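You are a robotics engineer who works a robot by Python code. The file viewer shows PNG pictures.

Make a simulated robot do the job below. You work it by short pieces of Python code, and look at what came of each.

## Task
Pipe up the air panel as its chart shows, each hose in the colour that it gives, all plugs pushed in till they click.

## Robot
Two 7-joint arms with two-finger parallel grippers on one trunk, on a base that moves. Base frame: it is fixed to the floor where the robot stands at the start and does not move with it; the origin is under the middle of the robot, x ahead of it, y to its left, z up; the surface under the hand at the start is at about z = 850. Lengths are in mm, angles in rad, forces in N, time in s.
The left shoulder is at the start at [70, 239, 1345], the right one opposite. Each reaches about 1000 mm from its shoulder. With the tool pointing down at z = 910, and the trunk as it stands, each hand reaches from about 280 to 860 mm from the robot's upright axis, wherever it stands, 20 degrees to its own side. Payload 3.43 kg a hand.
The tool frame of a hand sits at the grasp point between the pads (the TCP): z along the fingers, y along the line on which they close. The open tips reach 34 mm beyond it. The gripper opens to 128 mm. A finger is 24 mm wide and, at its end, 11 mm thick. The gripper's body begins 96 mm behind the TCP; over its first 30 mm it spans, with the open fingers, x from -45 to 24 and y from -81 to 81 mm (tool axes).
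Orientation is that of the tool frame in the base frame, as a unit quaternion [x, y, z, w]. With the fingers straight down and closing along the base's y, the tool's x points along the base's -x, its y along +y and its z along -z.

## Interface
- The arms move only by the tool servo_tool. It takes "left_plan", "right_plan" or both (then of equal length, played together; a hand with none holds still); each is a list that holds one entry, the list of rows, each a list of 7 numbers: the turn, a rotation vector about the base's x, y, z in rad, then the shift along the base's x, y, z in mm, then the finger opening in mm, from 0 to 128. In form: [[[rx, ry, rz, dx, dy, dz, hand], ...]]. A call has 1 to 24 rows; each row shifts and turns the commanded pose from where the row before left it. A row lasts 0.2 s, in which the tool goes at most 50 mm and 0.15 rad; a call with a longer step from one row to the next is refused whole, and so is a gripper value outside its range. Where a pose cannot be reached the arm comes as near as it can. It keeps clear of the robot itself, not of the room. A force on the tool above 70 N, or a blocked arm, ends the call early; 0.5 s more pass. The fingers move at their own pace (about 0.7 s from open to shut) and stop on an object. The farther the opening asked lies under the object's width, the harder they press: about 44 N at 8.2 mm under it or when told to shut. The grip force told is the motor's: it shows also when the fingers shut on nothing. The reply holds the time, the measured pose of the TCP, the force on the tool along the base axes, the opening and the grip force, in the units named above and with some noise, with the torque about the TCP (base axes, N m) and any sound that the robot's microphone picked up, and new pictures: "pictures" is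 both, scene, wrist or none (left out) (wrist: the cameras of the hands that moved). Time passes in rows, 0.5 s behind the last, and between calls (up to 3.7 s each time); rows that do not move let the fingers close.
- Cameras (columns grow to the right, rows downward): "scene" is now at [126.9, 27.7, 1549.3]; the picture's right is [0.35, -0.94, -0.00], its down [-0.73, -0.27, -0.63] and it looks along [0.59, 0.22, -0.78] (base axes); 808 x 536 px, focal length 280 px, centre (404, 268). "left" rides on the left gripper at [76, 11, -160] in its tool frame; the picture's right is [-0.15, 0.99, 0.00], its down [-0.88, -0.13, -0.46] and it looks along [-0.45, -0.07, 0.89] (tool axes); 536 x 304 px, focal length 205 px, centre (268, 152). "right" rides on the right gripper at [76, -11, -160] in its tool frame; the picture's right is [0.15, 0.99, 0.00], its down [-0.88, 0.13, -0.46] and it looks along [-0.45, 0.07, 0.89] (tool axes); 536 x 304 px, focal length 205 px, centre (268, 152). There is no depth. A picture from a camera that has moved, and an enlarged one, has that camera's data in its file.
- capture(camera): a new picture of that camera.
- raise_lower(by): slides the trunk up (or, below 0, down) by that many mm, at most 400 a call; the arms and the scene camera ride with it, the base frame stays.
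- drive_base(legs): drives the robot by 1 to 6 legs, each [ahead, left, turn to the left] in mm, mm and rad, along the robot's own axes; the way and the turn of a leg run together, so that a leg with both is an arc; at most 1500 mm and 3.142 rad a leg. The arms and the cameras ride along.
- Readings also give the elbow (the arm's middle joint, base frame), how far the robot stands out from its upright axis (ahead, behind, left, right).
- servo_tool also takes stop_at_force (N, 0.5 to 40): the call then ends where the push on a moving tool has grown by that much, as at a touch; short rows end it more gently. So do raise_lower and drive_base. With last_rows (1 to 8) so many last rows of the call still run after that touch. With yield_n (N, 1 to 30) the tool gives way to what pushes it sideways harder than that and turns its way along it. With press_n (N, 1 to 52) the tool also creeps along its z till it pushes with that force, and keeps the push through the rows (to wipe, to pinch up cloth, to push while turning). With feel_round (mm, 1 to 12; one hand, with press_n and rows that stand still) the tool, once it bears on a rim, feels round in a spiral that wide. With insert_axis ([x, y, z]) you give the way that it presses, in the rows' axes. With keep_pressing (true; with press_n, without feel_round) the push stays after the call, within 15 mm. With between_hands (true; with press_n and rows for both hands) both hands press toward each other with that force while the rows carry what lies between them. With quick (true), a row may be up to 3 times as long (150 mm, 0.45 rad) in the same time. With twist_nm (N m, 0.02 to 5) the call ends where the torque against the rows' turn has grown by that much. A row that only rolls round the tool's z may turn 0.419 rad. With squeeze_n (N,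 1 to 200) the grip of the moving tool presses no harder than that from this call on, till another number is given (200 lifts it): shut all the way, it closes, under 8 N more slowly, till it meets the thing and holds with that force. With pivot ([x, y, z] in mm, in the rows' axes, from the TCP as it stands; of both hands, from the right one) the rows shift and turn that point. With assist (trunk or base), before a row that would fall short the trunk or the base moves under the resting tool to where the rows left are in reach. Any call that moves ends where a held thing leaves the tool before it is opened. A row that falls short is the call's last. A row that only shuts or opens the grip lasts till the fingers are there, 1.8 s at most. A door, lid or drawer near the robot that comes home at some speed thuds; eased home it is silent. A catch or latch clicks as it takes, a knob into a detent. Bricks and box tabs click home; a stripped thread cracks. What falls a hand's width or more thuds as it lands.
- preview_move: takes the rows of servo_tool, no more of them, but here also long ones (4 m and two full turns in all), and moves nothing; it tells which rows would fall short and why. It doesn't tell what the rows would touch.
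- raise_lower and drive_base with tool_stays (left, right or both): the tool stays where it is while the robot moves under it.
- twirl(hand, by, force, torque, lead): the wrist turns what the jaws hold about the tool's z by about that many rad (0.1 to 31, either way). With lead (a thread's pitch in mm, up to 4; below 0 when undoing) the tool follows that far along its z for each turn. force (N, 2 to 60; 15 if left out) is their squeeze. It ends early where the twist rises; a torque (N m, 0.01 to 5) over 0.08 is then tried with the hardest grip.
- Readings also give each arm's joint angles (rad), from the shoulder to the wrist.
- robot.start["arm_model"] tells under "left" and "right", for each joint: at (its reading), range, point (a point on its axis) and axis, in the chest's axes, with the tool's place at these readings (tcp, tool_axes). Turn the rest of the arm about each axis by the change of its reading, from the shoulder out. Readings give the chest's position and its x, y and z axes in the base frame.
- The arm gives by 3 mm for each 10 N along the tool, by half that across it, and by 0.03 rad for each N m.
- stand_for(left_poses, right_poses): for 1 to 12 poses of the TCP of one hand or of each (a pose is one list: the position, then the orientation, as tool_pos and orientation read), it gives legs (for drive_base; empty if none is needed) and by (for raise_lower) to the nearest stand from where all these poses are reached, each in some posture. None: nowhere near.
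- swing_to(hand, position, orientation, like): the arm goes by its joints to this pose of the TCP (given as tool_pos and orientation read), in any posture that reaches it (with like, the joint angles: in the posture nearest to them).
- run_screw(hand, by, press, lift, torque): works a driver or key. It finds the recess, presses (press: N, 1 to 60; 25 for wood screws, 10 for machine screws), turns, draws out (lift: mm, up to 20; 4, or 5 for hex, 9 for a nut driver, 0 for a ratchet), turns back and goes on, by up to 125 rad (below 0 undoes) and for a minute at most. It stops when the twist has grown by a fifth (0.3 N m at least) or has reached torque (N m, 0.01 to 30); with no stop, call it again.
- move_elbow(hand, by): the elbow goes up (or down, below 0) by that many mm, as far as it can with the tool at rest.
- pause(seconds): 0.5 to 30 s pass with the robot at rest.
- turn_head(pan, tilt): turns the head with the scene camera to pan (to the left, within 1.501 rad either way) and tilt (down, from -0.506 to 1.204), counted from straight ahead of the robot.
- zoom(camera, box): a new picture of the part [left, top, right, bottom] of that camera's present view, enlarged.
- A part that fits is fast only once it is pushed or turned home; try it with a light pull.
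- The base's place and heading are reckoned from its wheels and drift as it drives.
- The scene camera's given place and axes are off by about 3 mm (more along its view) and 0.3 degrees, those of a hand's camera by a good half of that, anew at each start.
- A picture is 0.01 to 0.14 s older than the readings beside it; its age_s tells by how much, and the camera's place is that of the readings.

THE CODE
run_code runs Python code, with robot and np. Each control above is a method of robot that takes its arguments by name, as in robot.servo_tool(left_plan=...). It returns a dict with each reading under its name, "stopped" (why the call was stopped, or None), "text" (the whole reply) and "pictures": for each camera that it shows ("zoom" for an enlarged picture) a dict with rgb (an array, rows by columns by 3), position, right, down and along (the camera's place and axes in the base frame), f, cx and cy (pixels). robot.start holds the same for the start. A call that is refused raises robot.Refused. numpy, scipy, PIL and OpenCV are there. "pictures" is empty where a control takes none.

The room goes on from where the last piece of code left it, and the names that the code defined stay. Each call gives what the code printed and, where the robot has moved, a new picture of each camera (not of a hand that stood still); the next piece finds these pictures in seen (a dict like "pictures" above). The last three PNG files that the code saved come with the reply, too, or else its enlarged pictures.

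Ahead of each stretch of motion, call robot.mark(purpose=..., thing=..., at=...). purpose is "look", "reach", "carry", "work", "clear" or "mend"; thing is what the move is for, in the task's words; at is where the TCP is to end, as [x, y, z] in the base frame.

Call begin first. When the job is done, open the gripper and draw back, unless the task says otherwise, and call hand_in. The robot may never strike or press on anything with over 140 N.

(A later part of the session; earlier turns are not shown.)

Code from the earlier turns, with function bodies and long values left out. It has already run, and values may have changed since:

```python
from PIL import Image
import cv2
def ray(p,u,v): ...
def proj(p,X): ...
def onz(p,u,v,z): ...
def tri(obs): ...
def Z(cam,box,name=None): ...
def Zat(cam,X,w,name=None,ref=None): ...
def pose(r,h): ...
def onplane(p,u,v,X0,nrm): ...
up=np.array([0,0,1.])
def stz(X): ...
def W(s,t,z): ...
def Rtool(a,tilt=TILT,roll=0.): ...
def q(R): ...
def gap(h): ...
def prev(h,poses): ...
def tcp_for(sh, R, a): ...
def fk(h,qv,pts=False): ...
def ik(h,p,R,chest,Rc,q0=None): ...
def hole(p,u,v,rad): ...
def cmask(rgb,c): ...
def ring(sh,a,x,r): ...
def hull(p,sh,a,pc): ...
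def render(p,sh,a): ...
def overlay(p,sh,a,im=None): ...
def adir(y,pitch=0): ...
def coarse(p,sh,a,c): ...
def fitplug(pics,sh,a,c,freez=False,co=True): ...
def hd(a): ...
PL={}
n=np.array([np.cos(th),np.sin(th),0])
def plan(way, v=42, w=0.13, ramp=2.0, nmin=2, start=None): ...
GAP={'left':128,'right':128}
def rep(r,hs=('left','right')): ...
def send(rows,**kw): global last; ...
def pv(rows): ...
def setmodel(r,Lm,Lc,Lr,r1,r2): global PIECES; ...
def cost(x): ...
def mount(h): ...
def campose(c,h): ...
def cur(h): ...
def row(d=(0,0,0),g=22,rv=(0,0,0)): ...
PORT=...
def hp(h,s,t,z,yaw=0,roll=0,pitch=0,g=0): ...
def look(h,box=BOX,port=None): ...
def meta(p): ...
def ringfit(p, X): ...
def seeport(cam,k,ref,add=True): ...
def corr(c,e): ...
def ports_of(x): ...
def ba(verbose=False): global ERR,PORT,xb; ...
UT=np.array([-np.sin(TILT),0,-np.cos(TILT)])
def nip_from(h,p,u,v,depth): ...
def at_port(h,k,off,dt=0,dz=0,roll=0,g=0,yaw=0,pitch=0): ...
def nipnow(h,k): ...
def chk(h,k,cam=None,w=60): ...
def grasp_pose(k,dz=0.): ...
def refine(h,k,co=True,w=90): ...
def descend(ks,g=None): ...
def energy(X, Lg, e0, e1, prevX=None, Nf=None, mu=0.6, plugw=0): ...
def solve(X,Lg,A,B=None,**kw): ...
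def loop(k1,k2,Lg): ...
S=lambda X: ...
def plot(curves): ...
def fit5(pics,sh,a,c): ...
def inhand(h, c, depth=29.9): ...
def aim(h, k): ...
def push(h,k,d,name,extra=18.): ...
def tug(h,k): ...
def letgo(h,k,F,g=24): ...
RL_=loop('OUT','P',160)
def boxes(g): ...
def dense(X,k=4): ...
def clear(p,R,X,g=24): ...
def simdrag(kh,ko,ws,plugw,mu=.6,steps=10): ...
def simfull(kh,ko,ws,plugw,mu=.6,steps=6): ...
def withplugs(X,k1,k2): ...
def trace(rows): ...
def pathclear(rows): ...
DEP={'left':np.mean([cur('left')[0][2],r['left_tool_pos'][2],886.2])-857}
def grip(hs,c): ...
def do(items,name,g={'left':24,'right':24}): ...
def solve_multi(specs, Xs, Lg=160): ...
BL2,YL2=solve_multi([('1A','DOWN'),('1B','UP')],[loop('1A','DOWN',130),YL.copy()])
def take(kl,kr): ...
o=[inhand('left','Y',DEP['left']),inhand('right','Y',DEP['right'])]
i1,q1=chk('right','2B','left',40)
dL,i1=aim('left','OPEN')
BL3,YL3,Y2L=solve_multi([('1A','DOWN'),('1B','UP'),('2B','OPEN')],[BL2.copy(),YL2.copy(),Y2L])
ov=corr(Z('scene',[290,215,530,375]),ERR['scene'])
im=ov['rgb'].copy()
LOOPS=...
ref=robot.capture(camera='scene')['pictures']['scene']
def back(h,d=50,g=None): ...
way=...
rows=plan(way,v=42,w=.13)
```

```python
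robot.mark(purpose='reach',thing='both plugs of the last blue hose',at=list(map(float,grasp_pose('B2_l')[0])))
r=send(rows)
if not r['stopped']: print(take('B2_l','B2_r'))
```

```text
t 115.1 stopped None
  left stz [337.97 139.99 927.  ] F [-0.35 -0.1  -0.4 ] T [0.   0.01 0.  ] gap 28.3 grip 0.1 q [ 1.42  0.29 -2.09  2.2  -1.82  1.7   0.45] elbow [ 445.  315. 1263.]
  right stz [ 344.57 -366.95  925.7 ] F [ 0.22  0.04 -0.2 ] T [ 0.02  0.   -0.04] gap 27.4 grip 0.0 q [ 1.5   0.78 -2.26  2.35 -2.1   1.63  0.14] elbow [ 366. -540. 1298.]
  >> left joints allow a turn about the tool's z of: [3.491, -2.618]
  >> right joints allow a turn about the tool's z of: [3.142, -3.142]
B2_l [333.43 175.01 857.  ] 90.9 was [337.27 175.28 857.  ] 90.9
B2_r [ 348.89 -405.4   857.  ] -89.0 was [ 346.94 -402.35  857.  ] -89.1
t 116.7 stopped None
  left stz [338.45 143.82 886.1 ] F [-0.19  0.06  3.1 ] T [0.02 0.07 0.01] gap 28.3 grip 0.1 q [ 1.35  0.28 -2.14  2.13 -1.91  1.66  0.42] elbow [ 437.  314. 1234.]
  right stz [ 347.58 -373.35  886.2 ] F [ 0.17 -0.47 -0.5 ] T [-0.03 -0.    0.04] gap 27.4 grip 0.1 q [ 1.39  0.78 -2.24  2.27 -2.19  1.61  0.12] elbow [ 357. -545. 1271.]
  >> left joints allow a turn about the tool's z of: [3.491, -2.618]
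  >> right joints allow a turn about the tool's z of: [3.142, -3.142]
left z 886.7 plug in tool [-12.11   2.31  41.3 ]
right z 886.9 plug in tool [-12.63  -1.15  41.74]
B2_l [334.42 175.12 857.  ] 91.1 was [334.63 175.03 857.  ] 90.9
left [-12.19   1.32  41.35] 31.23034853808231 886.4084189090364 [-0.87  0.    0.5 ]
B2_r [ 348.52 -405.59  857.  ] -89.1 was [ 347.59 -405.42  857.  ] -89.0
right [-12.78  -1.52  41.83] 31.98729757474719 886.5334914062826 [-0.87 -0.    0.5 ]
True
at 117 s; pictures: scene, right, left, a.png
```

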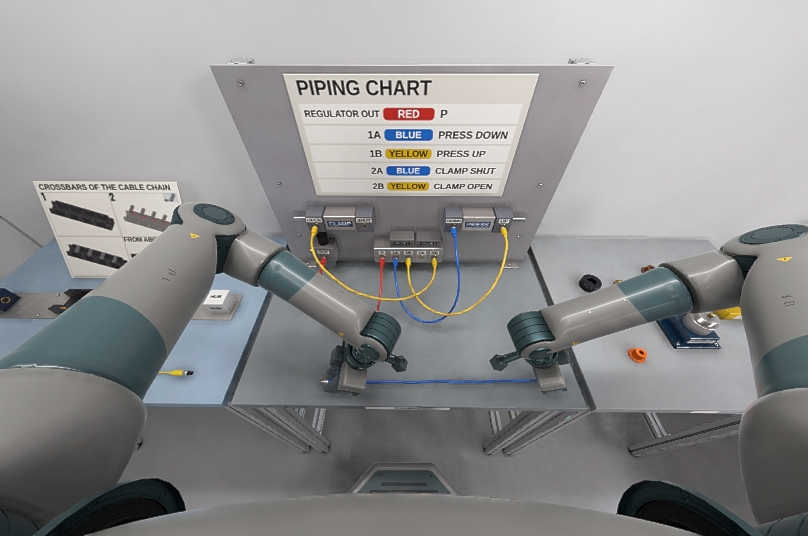

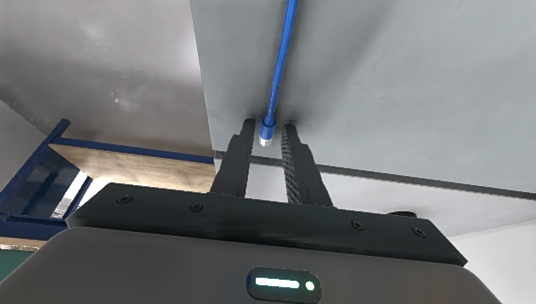

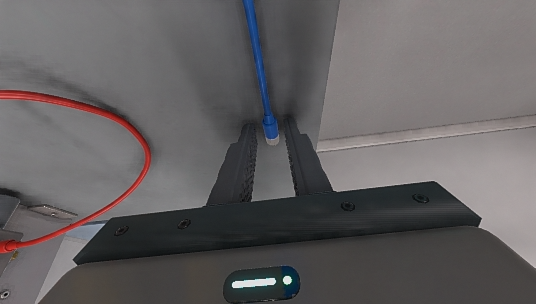

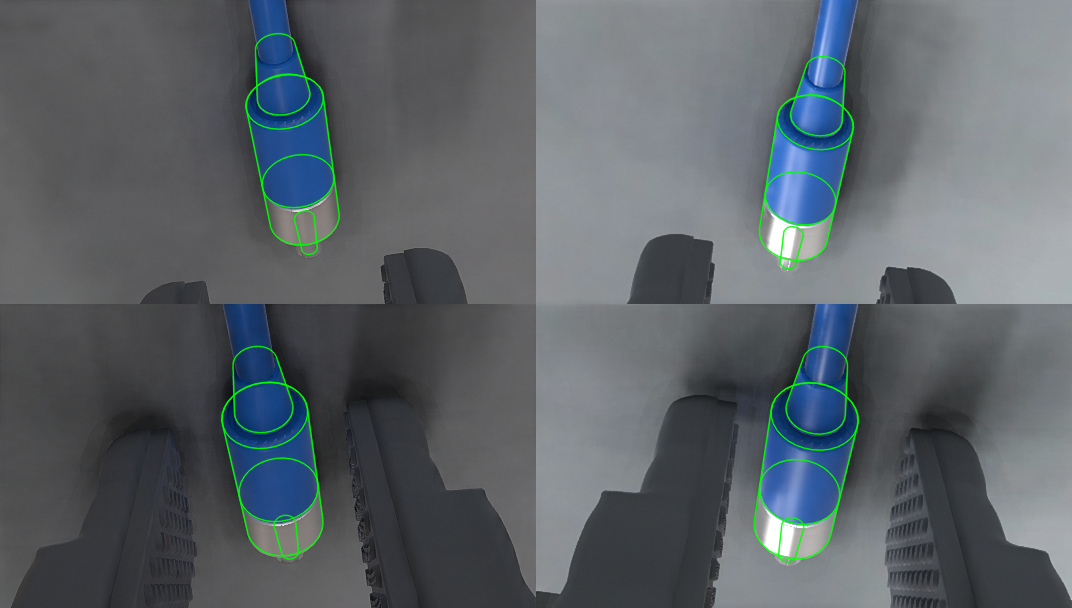

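```python
Rr_=cur('right')[1];Rl_=cur('left')[1]
r=send({'left':[row(1.5*up-3*PL['B2_l'][1]+1.0*Rl_[:,1],28)],'right':[row(.3*up-1.7*PL['B2_r'][1]-1.2*Rr_[:,1],28)]})
o=grip(['left','right'],'B');print(DEP)
DEP['left']=29.3;o[0]=inhand('left','B',DEP['left'])
Image.fromarray(np.hstack(o)).save('a.png')
for ro in (0,-5,-10):
    for off in (25,6,-11):
        p,R,_=at_port('right','2A',off,roll=ro);print(ro,off,{a:clear(p,R,X,22) for a,X in LOOPS.items()})
way={'left':[hp('left',345,158,945,83),hp('left',470,130,1060,43),hp('left',600,102,1068,7),at_port('left','SHUT',30,dz=3),at_port('left','SHUT',6)],
     'right':[hp('right',350,-375,945,-81),hp('right',450,-210,1055,-43),hp('right',590,-78,1010,-7,roll=-4),at_port('right','2A',28,dz=16,roll=-5),at_port('right','2A',6,roll=-5)]}
rows=plan(way,v=38,w=.12,ramp=3);pathclear(rows);ok=pv(rows)
```

```text
t 117.5 stopped None
  left stz [336.15 139.2  887.4 ] F [ 0.31  0.64 -0.1 ] T [ 0.03 -0.01  0.  ] gap 28.3 grip 0.0 q [ 1.34  0.28 -2.14  2.13 -1.9   1.66  0.43] elbow [ 438.  309. 1235.]
  right stz [ 345.05 -371.4   887.3 ] F [0.34 0.73 1.3 ] T [-0.01 -0.02 -0.01] gap 27.4 grip 0.1 q [ 1.39  0.78 -2.24  2.27 -2.19  1.61  0.12] elbow [ 359. -545. 1267.]
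  >> left joints allow a turn about the tool's z of: [3.491, -2.618]
  >> right joints allow a turn about the tool's z of: [3.142, -3.142]
t 118.1 stopped None
  left stz [336.4  139.65 887.6 ] F [0.66 0.42 0.  ] T [-0.01 -0.04 -0.03] gap 12.3 grip 44.3 q [ 1.34  0.28 -2.13  2.13 -1.9   1.66  0.43] elbow [ 438.  309. 1235.]
  right stz [ 344.95 -371.05  887.1 ] F [0.88 0.46 0.2 ] T [-0.01  0.    0.01] gap 12.0 grip 43.9 q [ 1.39  0.78 -2.24  2.27 -2.19  1.61  0.12] elbow [ 359. -545. 1267.]
  >> left joints allow a turn about the tool's z of: [3.491, -2.618]
  >> right joints allow a turn about the tool's z of: [3.142, -3.142]
left [887.71 887.4  887.98 887.6  886.9 ]
left in hand [ 0.58 -0.15 -0.05] NIP [-22.31   0.99  48.12] axial 43.4
right [888.87 887.3  888.75 887.1  886.9 ]
right in hand [ 0.56  0.46 -0.16] NIP [-22.16   1.46  48.34] axial 43.4
{'left': np.float64(30.518479189215554), 'right': np.float64(30.78419964888178)}
left in hand [-1.04 -0.1  -0.05] NIP [-21.51   1.04  46.25] axial 41.8
0 25 {'blue1': 26, 'red': 92, 'yel1': 14, 'yel2': 7}
0 6 {'blue1': 21, 'red': 92, 'yel1': 16, 'yel2': 12}
0 -11 {'blue1': 17, 'red': 92, 'yel1': 16, 'yel2': 13}
-5 25 {'blue1': 37, 'red': 90, 'yel1': 14, 'yel2': 8}
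-5 6 {'blue1': 32, 'red': 90, 'yel1': 16, 'yel2': 12}
-5 -11 {'blue1': 29, 'red': 90, 'yel1': 16, 'yel2': 13}
-10 25 {'blue1': 49, 'red': 87, 'yel1': 13, 'yel2': 8}
-10 6 {'blue1': 44, 'red': 87, 'yel1': 15, 'yel2': 12}
-10 -11 {'blue1': 40, 'red': 87, 'yel1': 16, 'yel2': 13}
left blue1 [99, 99, 99, 99, 99, 99, 99, 99, 99, 99, 99, 99, 99, 99, 99, 99, 99, 99, 99, 99]
left red [99, 99, 99, 99, 99, 99, 99, 99, 99, 99, 99, 99, 99, 99, 99, 99, 99, 99, 99, 99]
left yel1 [99, 99, 99, 99, 99, 99, 99, 99, 99, 99, 99, 99, 99, 99, 99, 99, 99, 99, 99, 99]
left yel2 [99, 99, 99, 99, 99, 99, 99, 99, 99, 99, 95, 87, 81, 81, 86, 93, 99, 99, 99, 99]
right blue1 [99, 99, 99, 99, 99, 99, 99, 99, 99, 99, 89, 73, 60, 59, 66, 66, 71, 45, 35, 32]
right red [99, 99, 99, 99, 99, 99, 99, 99, 99, 99, 99, 99, 99, 99, 99, 99, 99, 99, 99, 99]
right yel1 [99, 99, 99, 99, 99, 99, 99, 99, 99, 97, 95, 94, 97, 99, 89, 69, 41, 28, 27, 27]
right yel2 [99, 99, 99, 99, 99, 99, 99, 99, 99, 99, 99, 99, 99, 99, 81, 63, 34, 21, 22, 23]
20 rows: right hand would fall short: row 6 (row 6: joint 4 at its end (1 is at the shoulder); short by 34.0 mm and 0.105 rad; another posture of the arm reaches the last pose; with assist the robot looks for a place from which the rows are in reach)
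at 118 s; pictures: scene, right, left, a.png
```

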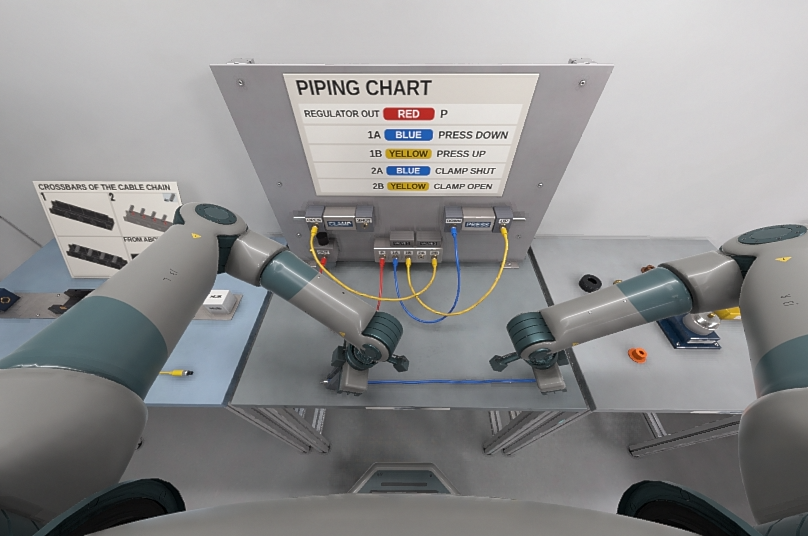

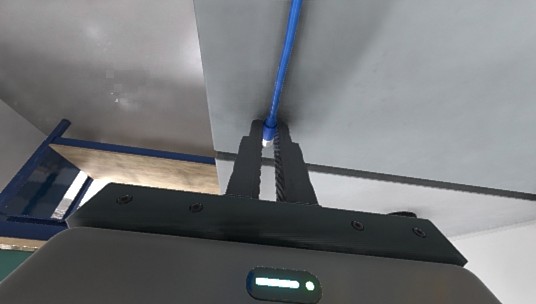

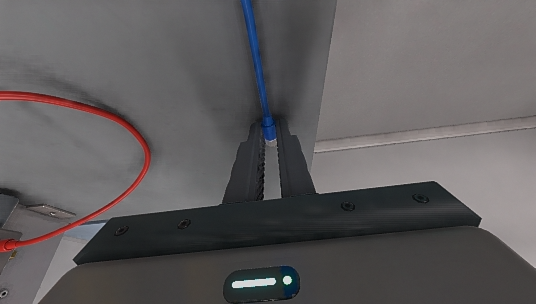

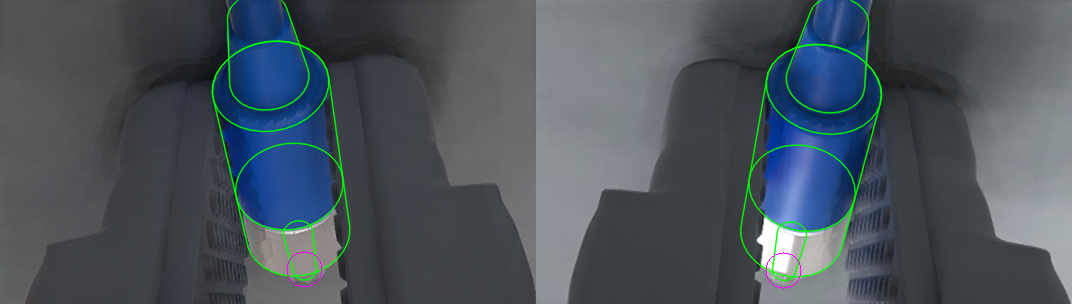

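```python
DEP['right']=30.4;inhand('right','B',DEP['right'])
way={'left':[hp('left',375,155,940,83),hp('left',485,128,1060,45),hp('left',600,102,1068,7),at_port('left','SHUT',30,dz=3),at_port('left','SHUT',6)],
     'right':[hp('right',410,-372,940,-82),hp('right',500,-205,1065,-47),hp('right',598,-78,1015,-7,roll=-4),at_port('right','2A',28,dz=16,roll=-5),at_port('right','2A',6,roll=-5)]}
rows=plan(way,v=36,w=.12,ramp=3);pathclear(rows)
if pv(rows) and len(rows['left'])<=24:
    robot.mark(purpose='carry',thing='blue hose to CLAMP SHUT and 2A',at=list(map(float,way['left'][-1][0])))
    r=send(rows)
    o=[inhand('left','B',DEP['left']),inhand('right','B',DEP['right'])]
    dL,i1=aim('left','SHUT');dR,i2=aim('right','2A');Image.fromarray(np.hstack([i1,i2])).save('a.png')
    i1,q1=chk('right','2A','left',40);Image.fromarray(np.vstack([np.hstack(o),np.hstack([i1,q1['rgb']])])).save('b.png')
```

```text
right in hand [ 0.13  0.47 -0.11] NIP [-21.98   1.54  47.79] axial 42.9
left blue1 [99, 99, 99, 99, 99, 99, 99, 99, 99, 99, 99, 99, 99, 99, 99, 99, 99, 99, 99, 99, 99, 99]
left red [99, 99, 99, 99, 99, 99, 99, 99, 99, 99, 99, 99, 99, 99, 99, 99, 99, 99, 99, 99, 99, 99]
left yel1 [99, 99, 99, 99, 99, 99, 99, 99, 99, 99, 99, 99, 99, 99, 99, 99, 99, 99, 99, 99, 99, 99]
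left yel2 [99, 99, 99, 99, 99, 99, 99, 97, 97, 97, 94, 90, 86, 82, 81, 83, 88, 94, 99, 99, 99, 99]
right blue1 [99, 99, 99, 99, 99, 99, 99, 99, 99, 90, 79, 67, 59, 53, 53, 59, 67, 66, 67, 43, 34, 32]
right red [99, 99, 99, 99, 99, 99, 99, 99, 99, 99, 99, 99, 99, 99, 99, 99, 99, 99, 99, 99, 99, 99]
right yel1 [99, 99, 91, 80, 81, 93, 79, 65, 67, 80, 88, 93, 99, 99, 99, 99, 90, 67, 39, 27, 27, 27]
right yel2 [99, 99, 99, 99, 99, 99, 99, 99, 99, 99, 99, 99, 99, 99, 99, 96, 82, 61, 32, 20, 22, 23]
22 rows: every row is in reach
t 123.8 stopped None
  left stz [ 645.27   90.94 1076.5 ] F [ 0.16 -0.16 -0.7 ] T [-0.01 -0.02  0.01] gap 12.3 grip 43.7 q [ 1.8   0.47 -2.05  1.9  -2.07  1.11 -1.53] elbow [ 422.  384. 1419.]
  right stz [642.92 -68.88 955.  ] F [ 0.54  0.04 -0.3 ] T [0.04 0.01 0.01] gap 12.0 grip 44.2 q [ 1.59  0.24 -2.12  1.72 -2.23  1.15 -1.39] elbow [ 466. -336. 1336.]
  >> left joints allow a turn about the tool's z of: [1.745, -5.411]
  >> right joints allow a turn about the tool's z of: [5.236, -1.92]
left in hand [-1.08 -0.06  0.05] NIP [-21.48   1.2   46.23] axial 41.7
right in hand [ 0.08  0.53 -0.05] NIP [-21.94   1.67  47.77] axial 42.9
left SHUT tip rel seen hole [-5.3  -0.03 -3.24] | rel model [-5.3  -0.43 -2.44]
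right 2A tip rel seen hole [-4.4  -1.26 -0.92] | rel model [-4.4  -1.46 -1.12]
at 124 s; pictures: scene, right, left, a.png, b.png
```

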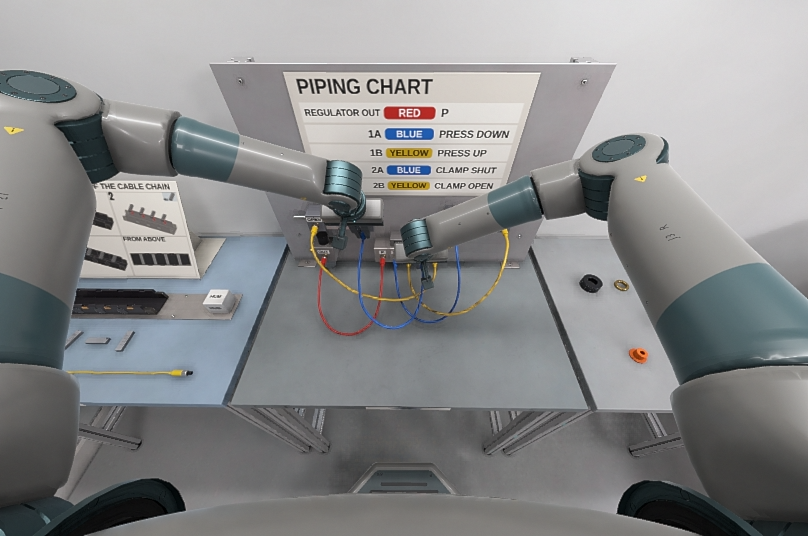

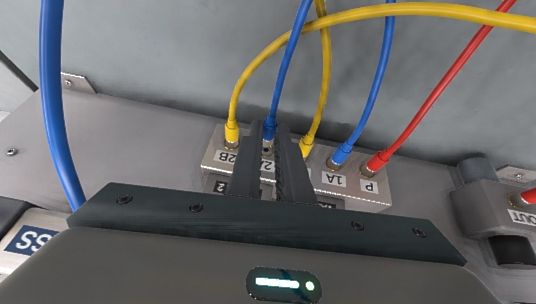

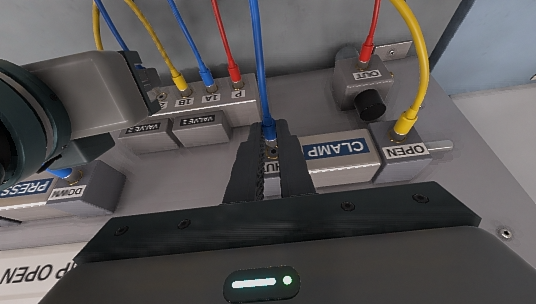

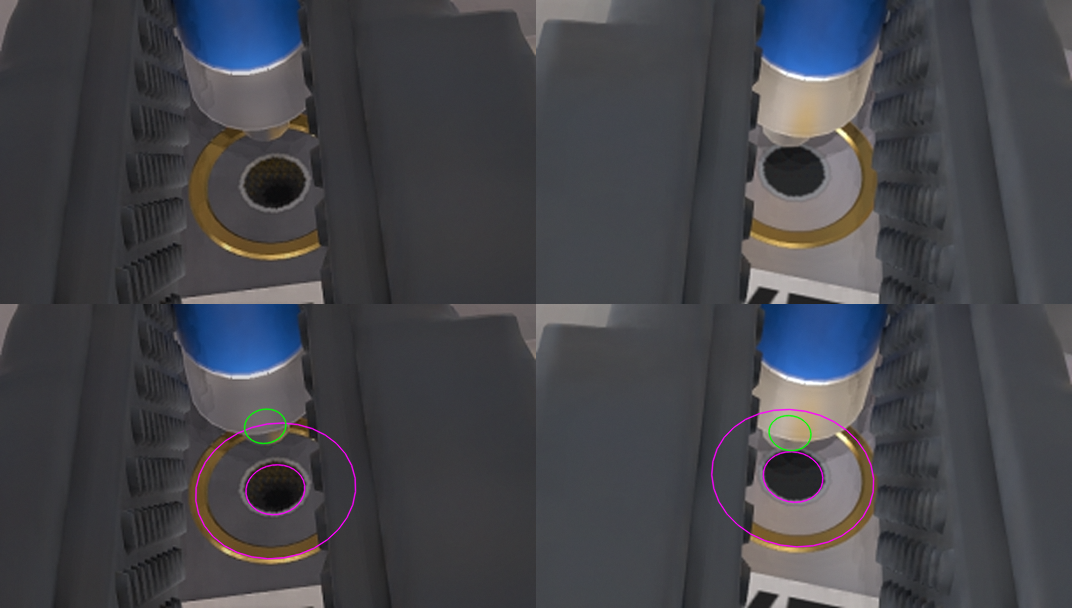

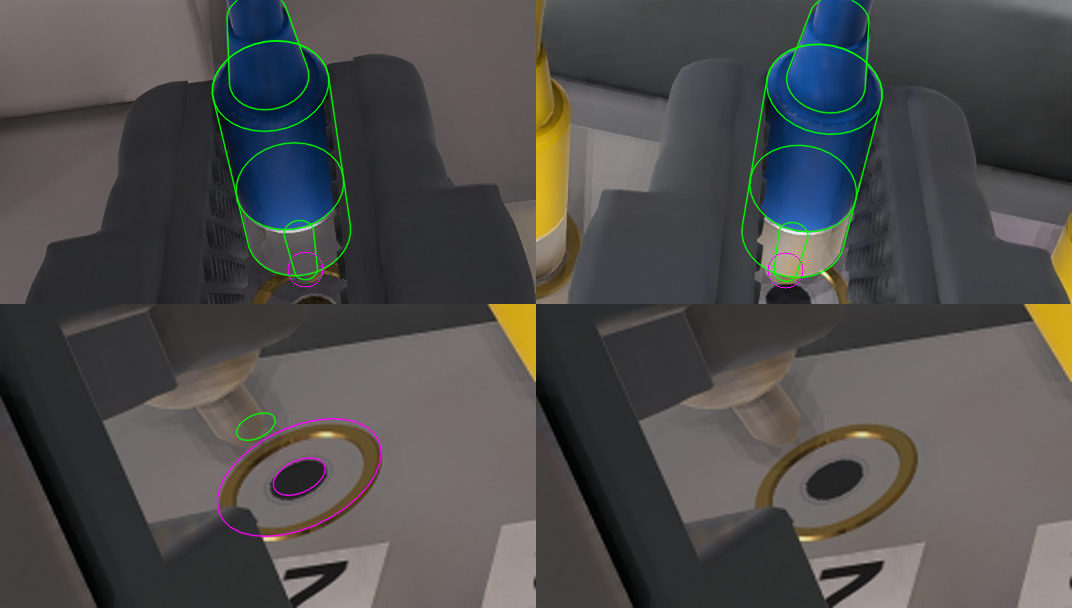

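```python
do([('right','2A',(-5.0,-1.3,-.6)),('left','SHUT',(-5.6,-.1,-2.7))],'blue',g={'left':26,'right':22})
```

```text
t 125.9 stopped None
  right stz [660.1  -67.28 955.5 ] F [-13.1   -3.31  -1.  ] T [-0.08  0.36 -0.11] gap 12.0 grip 44.0 q [ 1.59  0.23 -2.11  1.64 -2.18  1.12 -1.46] elbow [ 463. -330. 1332.]
  >> right joints allow a turn about the tool's z of: [5.236, -1.745]
  >> heard: snap
right 2A tip rel [11.4  -1.31 -1.5 ] yaw -0.46 pitch -0.68
t 126.8 stopped None
  right stz [659.81 -67.19 954.2 ] F [ 5.14 -1.31 -1.6 ] T [-0.03 -0.09 -0.03] gap 12.0 grip 44.3 q [ 1.59  0.24 -2.11  1.67 -2.22  1.13 -1.42] elbow [ 466. -334. 1335.]
  >> right joints allow a turn about the tool's z of: [5.236, -1.745]
right 2A tip rel [12.08 -0.21 -0.79] yaw -0.34 pitch 0.33
t 127.7 stopped None
  right stz [660.27 -66.07 954.  ] F [-0.47 -0.17 -1.2 ] T [-0.02  0.01 -0.02] gap 22.4 grip 0.1 q [ 1.59  0.23 -2.11  1.66 -2.21  1.13 -1.43] elbow [ 465. -329. 1332.]
  >> right joints allow a turn about the tool's z of: [5.236, -1.745]
t 130.1 stopped None
  left stz [ 658.46   90.86 1081.  ] F [-16.36  -1.65  -1.  ] T [-0.04  0.44 -0.06] gap 12.3 grip 44.4 q [ 1.79  0.45 -2.04  1.82 -2.01  1.08 -1.61] elbow [ 428.  382. 1417.]
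  >> left joints allow a turn about the tool's z of: [1.571, -5.585]
  >> heard: snap
left SHUT tip rel [ 9.98 -1.8   1.3 ] yaw -0.25 pitch -1.11
t 131.1 stopped None
  left stz [ 658.78   90.87 1080.9 ] F [ 5.04 -0.96  0.4 ] T [-0.03 -0.15 -0.03] gap 12.3 grip 44.3 q [ 1.79  0.46 -2.04  1.86 -2.06  1.1  -1.56] elbow [ 427.  387. 1419.]
  >> left joints allow a turn about the tool's z of: [1.571, -5.411]
left SHUT tip rel [ 8.26 -0.   -0.09] yaw -0.12 pitch 0.31
t 131.9 stopped None
  left stz [ 659.62   91.54 1079.4 ] F [-0.25 -0.13 -1.  ] T [-0.02  0.01 -0.02] gap 26.4 grip 0.1 q [ 1.79  0.46 -2.04  1.85 -2.05  1.09 -1.58] elbow [ 425.  384. 1418.]
  >> left joints allow a turn about the tool's z of: [1.571, -5.411]
at 132 s; pictures: scene, right, left, a.png
```

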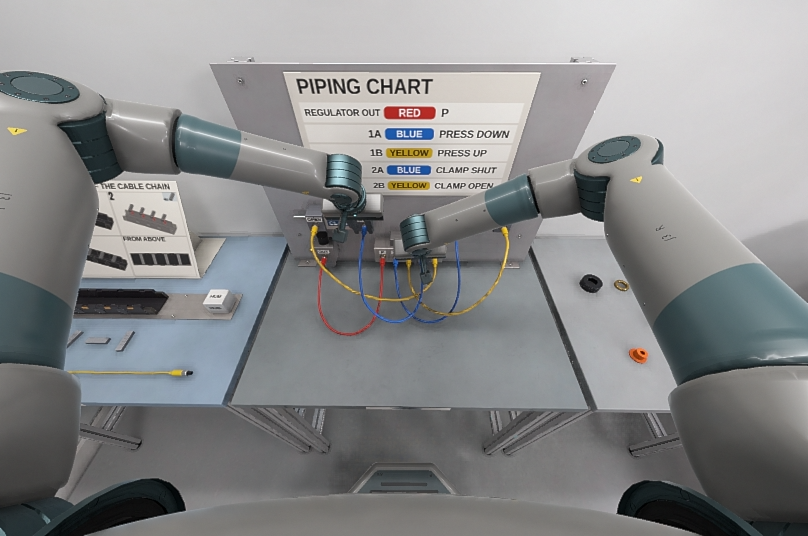

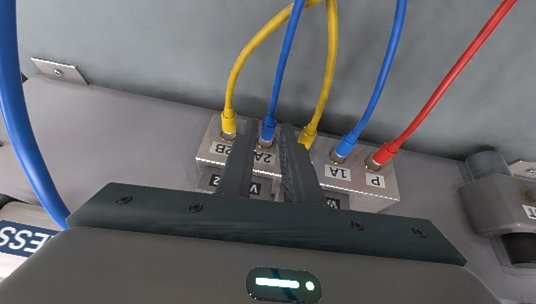

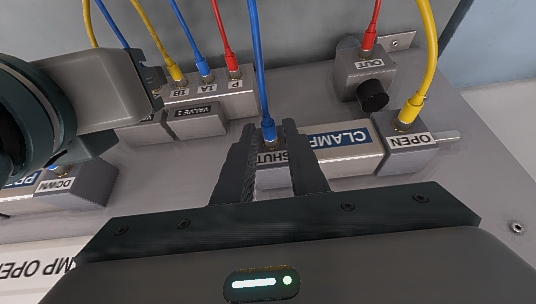

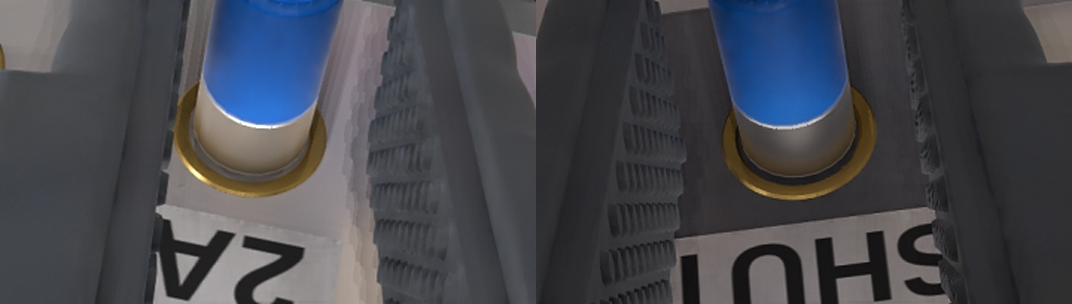

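```python
B2L=loop('2A','SHUT',200);LOOPS['blue2']=withplugs(B2L,'2A','SHUT')
way={'left':[back('left',45),hp('left',600,150,1140,0,g=50),hp('left',570,270,1170,0,g=100)],
     'right':[back('right',55),hp('right',590,-85,1110,0,g=40),hp('right',570,-300,1170,0,g=100)]}
rows=plan(way,v=38,w=.12,ramp=2.5);pathclear(rows)
if pv(rows):
    robot.mark(purpose='clear',thing='air panel and its hoses',at=list(map(float,way['left'][-1][0])))
    r=send(rows)
    ref=robot.capture(camera='scene')['pictures']['scene']
    Z('scene',[285,195,535,360],'a.png')
    t=[cv2.resize(Zat('scene',PORT[k]-12*n,30,ref=ref)['rgb'][:,136:672],(260,260)) for k in ['OPEN','SHUT','DOWN','UP','OUT','P','1A','1B','2A','2B']]
    Image.fromarray(np.vstack([np.hstack(t[:5]),np.hstack(t[5:])])).save('b.png')
```

```text
left blue1 [99, 99, 99, 99, 99, 99, 99, 99, 99, 99, 99, 99, 99, 99, 99]
left red [99, 99, 99, 99, 99, 99, 99, 99, 99, 99, 99, 99, 99, 99, 99]
left yel1 [99, 99, 99, 99, 99, 99, 99, 99, 99, 99, 99, 99, 99, 99, 99]
left yel2 [99, 99, 99, 99, 99, 99, 99, 99, 99, 99, 99, 99, 99, 99, 99]
left blue2 [9, 18, 37, 51, 63, 75, 85, 96, 99, 99, 99, 99, 99, 99, 99]
right blue1 [32, 43, 59, 54, 54, 64, 80, 89, 99, 99, 99, 99, 99, 99, 99]
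right red [90, 95, 99, 99, 99, 99, 99, 99, 99, 99, 99, 99, 99, 99, 99]
right yel1 [16, 21, 48, 82, 99, 99, 99, 99, 99, 99, 99, 99, 99, 99, 99]
right yel2 [14, 25, 53, 84, 99, 99, 99, 99, 99, 99, 99, 99, 99, 99, 99]
right blue2 [7, 19, 49, 83, 99, 99, 99, 99, 99, 99, 99, 99, 99, 99, 99]
15 rows: every row is in reach
t 135.7 stopped None
  left stz [ 538.33  267.98 1201.3 ] F [-0.82  0.05 -0.2 ] T [0.02 0.02 0.03] gap 100.4 grip 0.0 q [ 2.12  1.   -2.06  2.28 -1.88  1.21 -1.82] elbow [ 260.  563. 1463.]
  right stz [ 532.94 -301.14 1201.3 ] F [-0.25 -0.13 -0.3 ] T [-0.01 -0.01 -0.02] gap 99.9 grip 0.0 q [ 2.09  1.   -2.01  2.31 -1.88  1.25 -1.77] elbow [ 275. -609. 1459.]
  >> left joints allow a turn about the tool's z of: [1.222, -4.887]
  >> right joints allow a turn about the tool's z of: [4.887, -1.222]
at 136 s; pictures: scene, right, left, a.png, b.png
```

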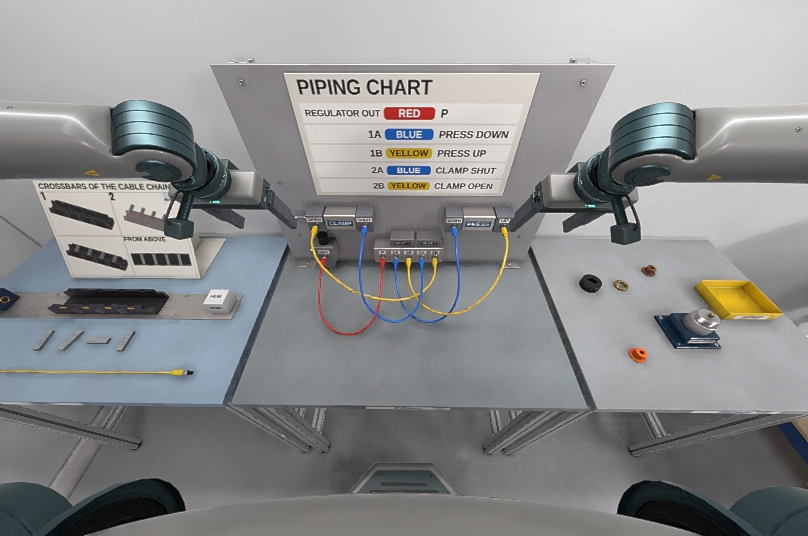

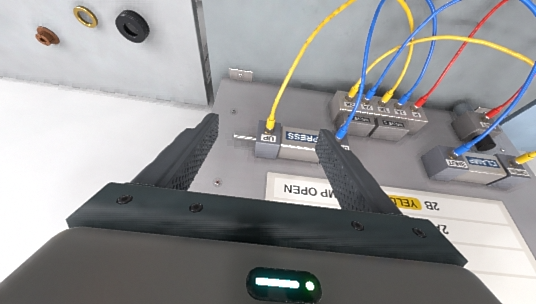

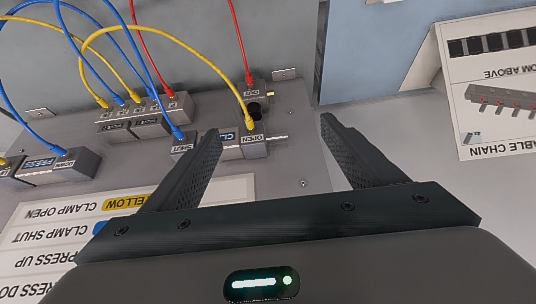

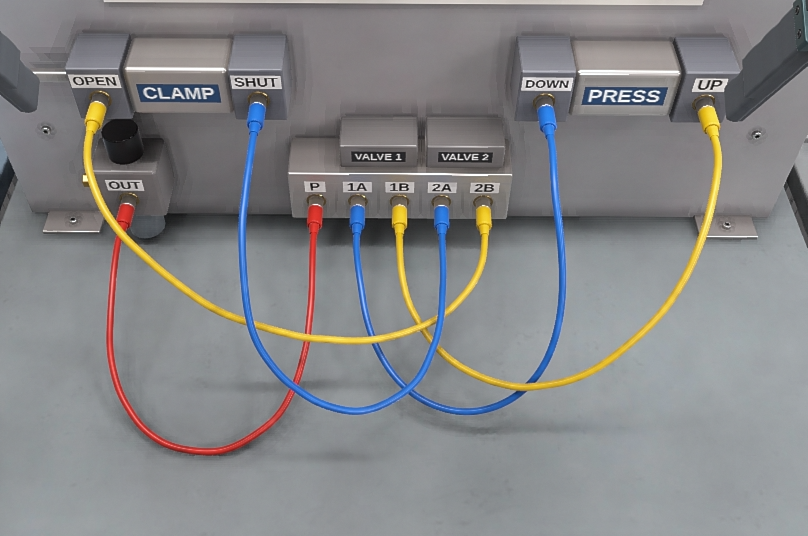

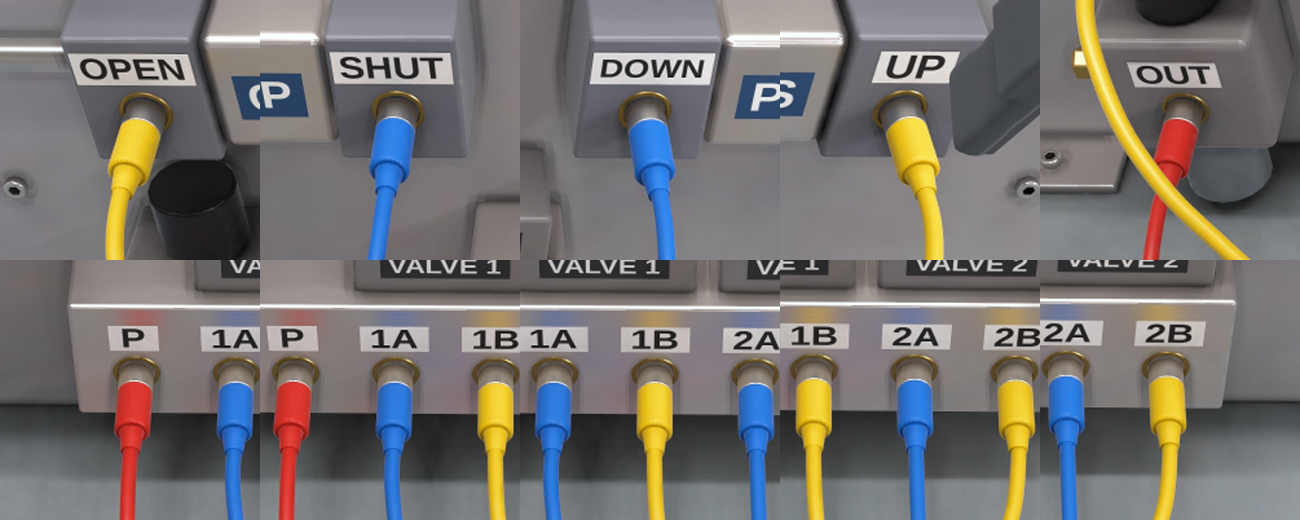

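```python
t=[]
for k,cam in [('OPEN','right'),('SHUT','right'),('DOWN','left'),('UP','right'),('OUT','left'),('P','left'),('1A','right'),('1B','right'),('2A','right'),('2B','right')]:
    t.append(Zat(cam,PORT[k]-8*n,40)['rgb'][:,116:420])
Image.fromarray(np.vstack([np.hstack(t[:5]),np.hstack(t[5:])])).save('a.png')
```

```text
at 136 s; pictures: a.png
```

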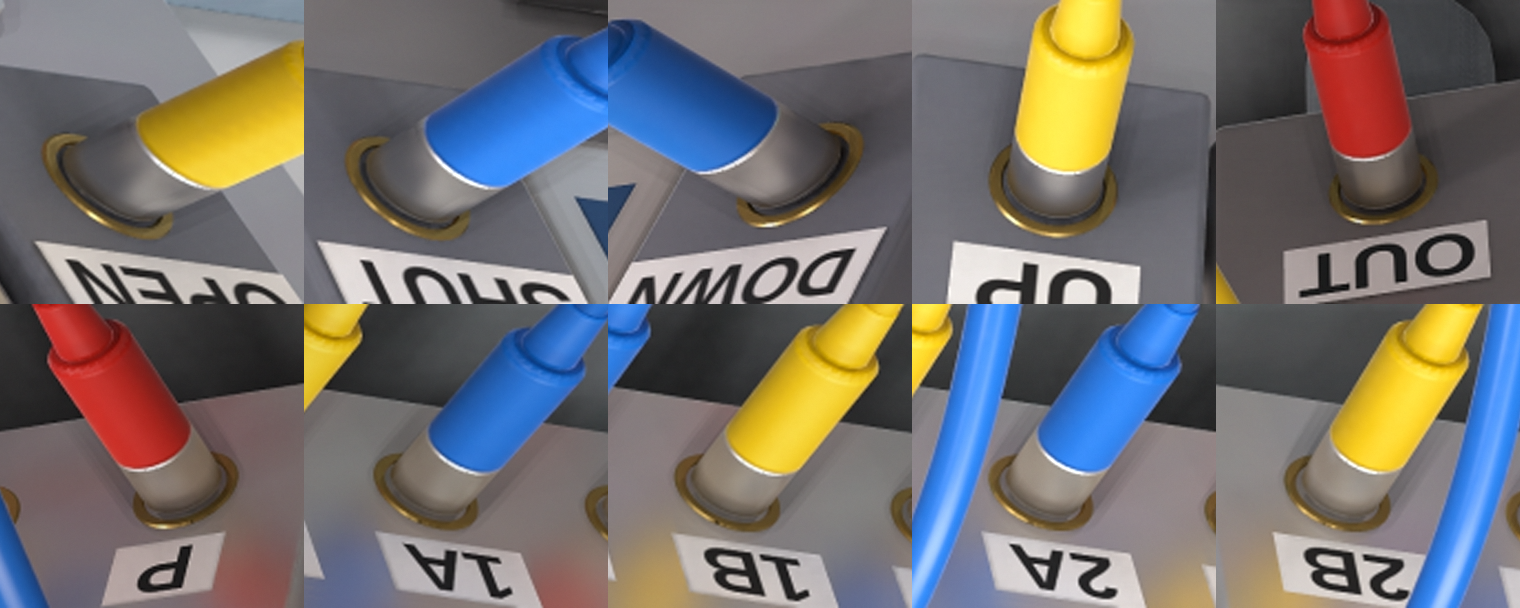

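Request:
hand_in()

```text
Handed in.
```

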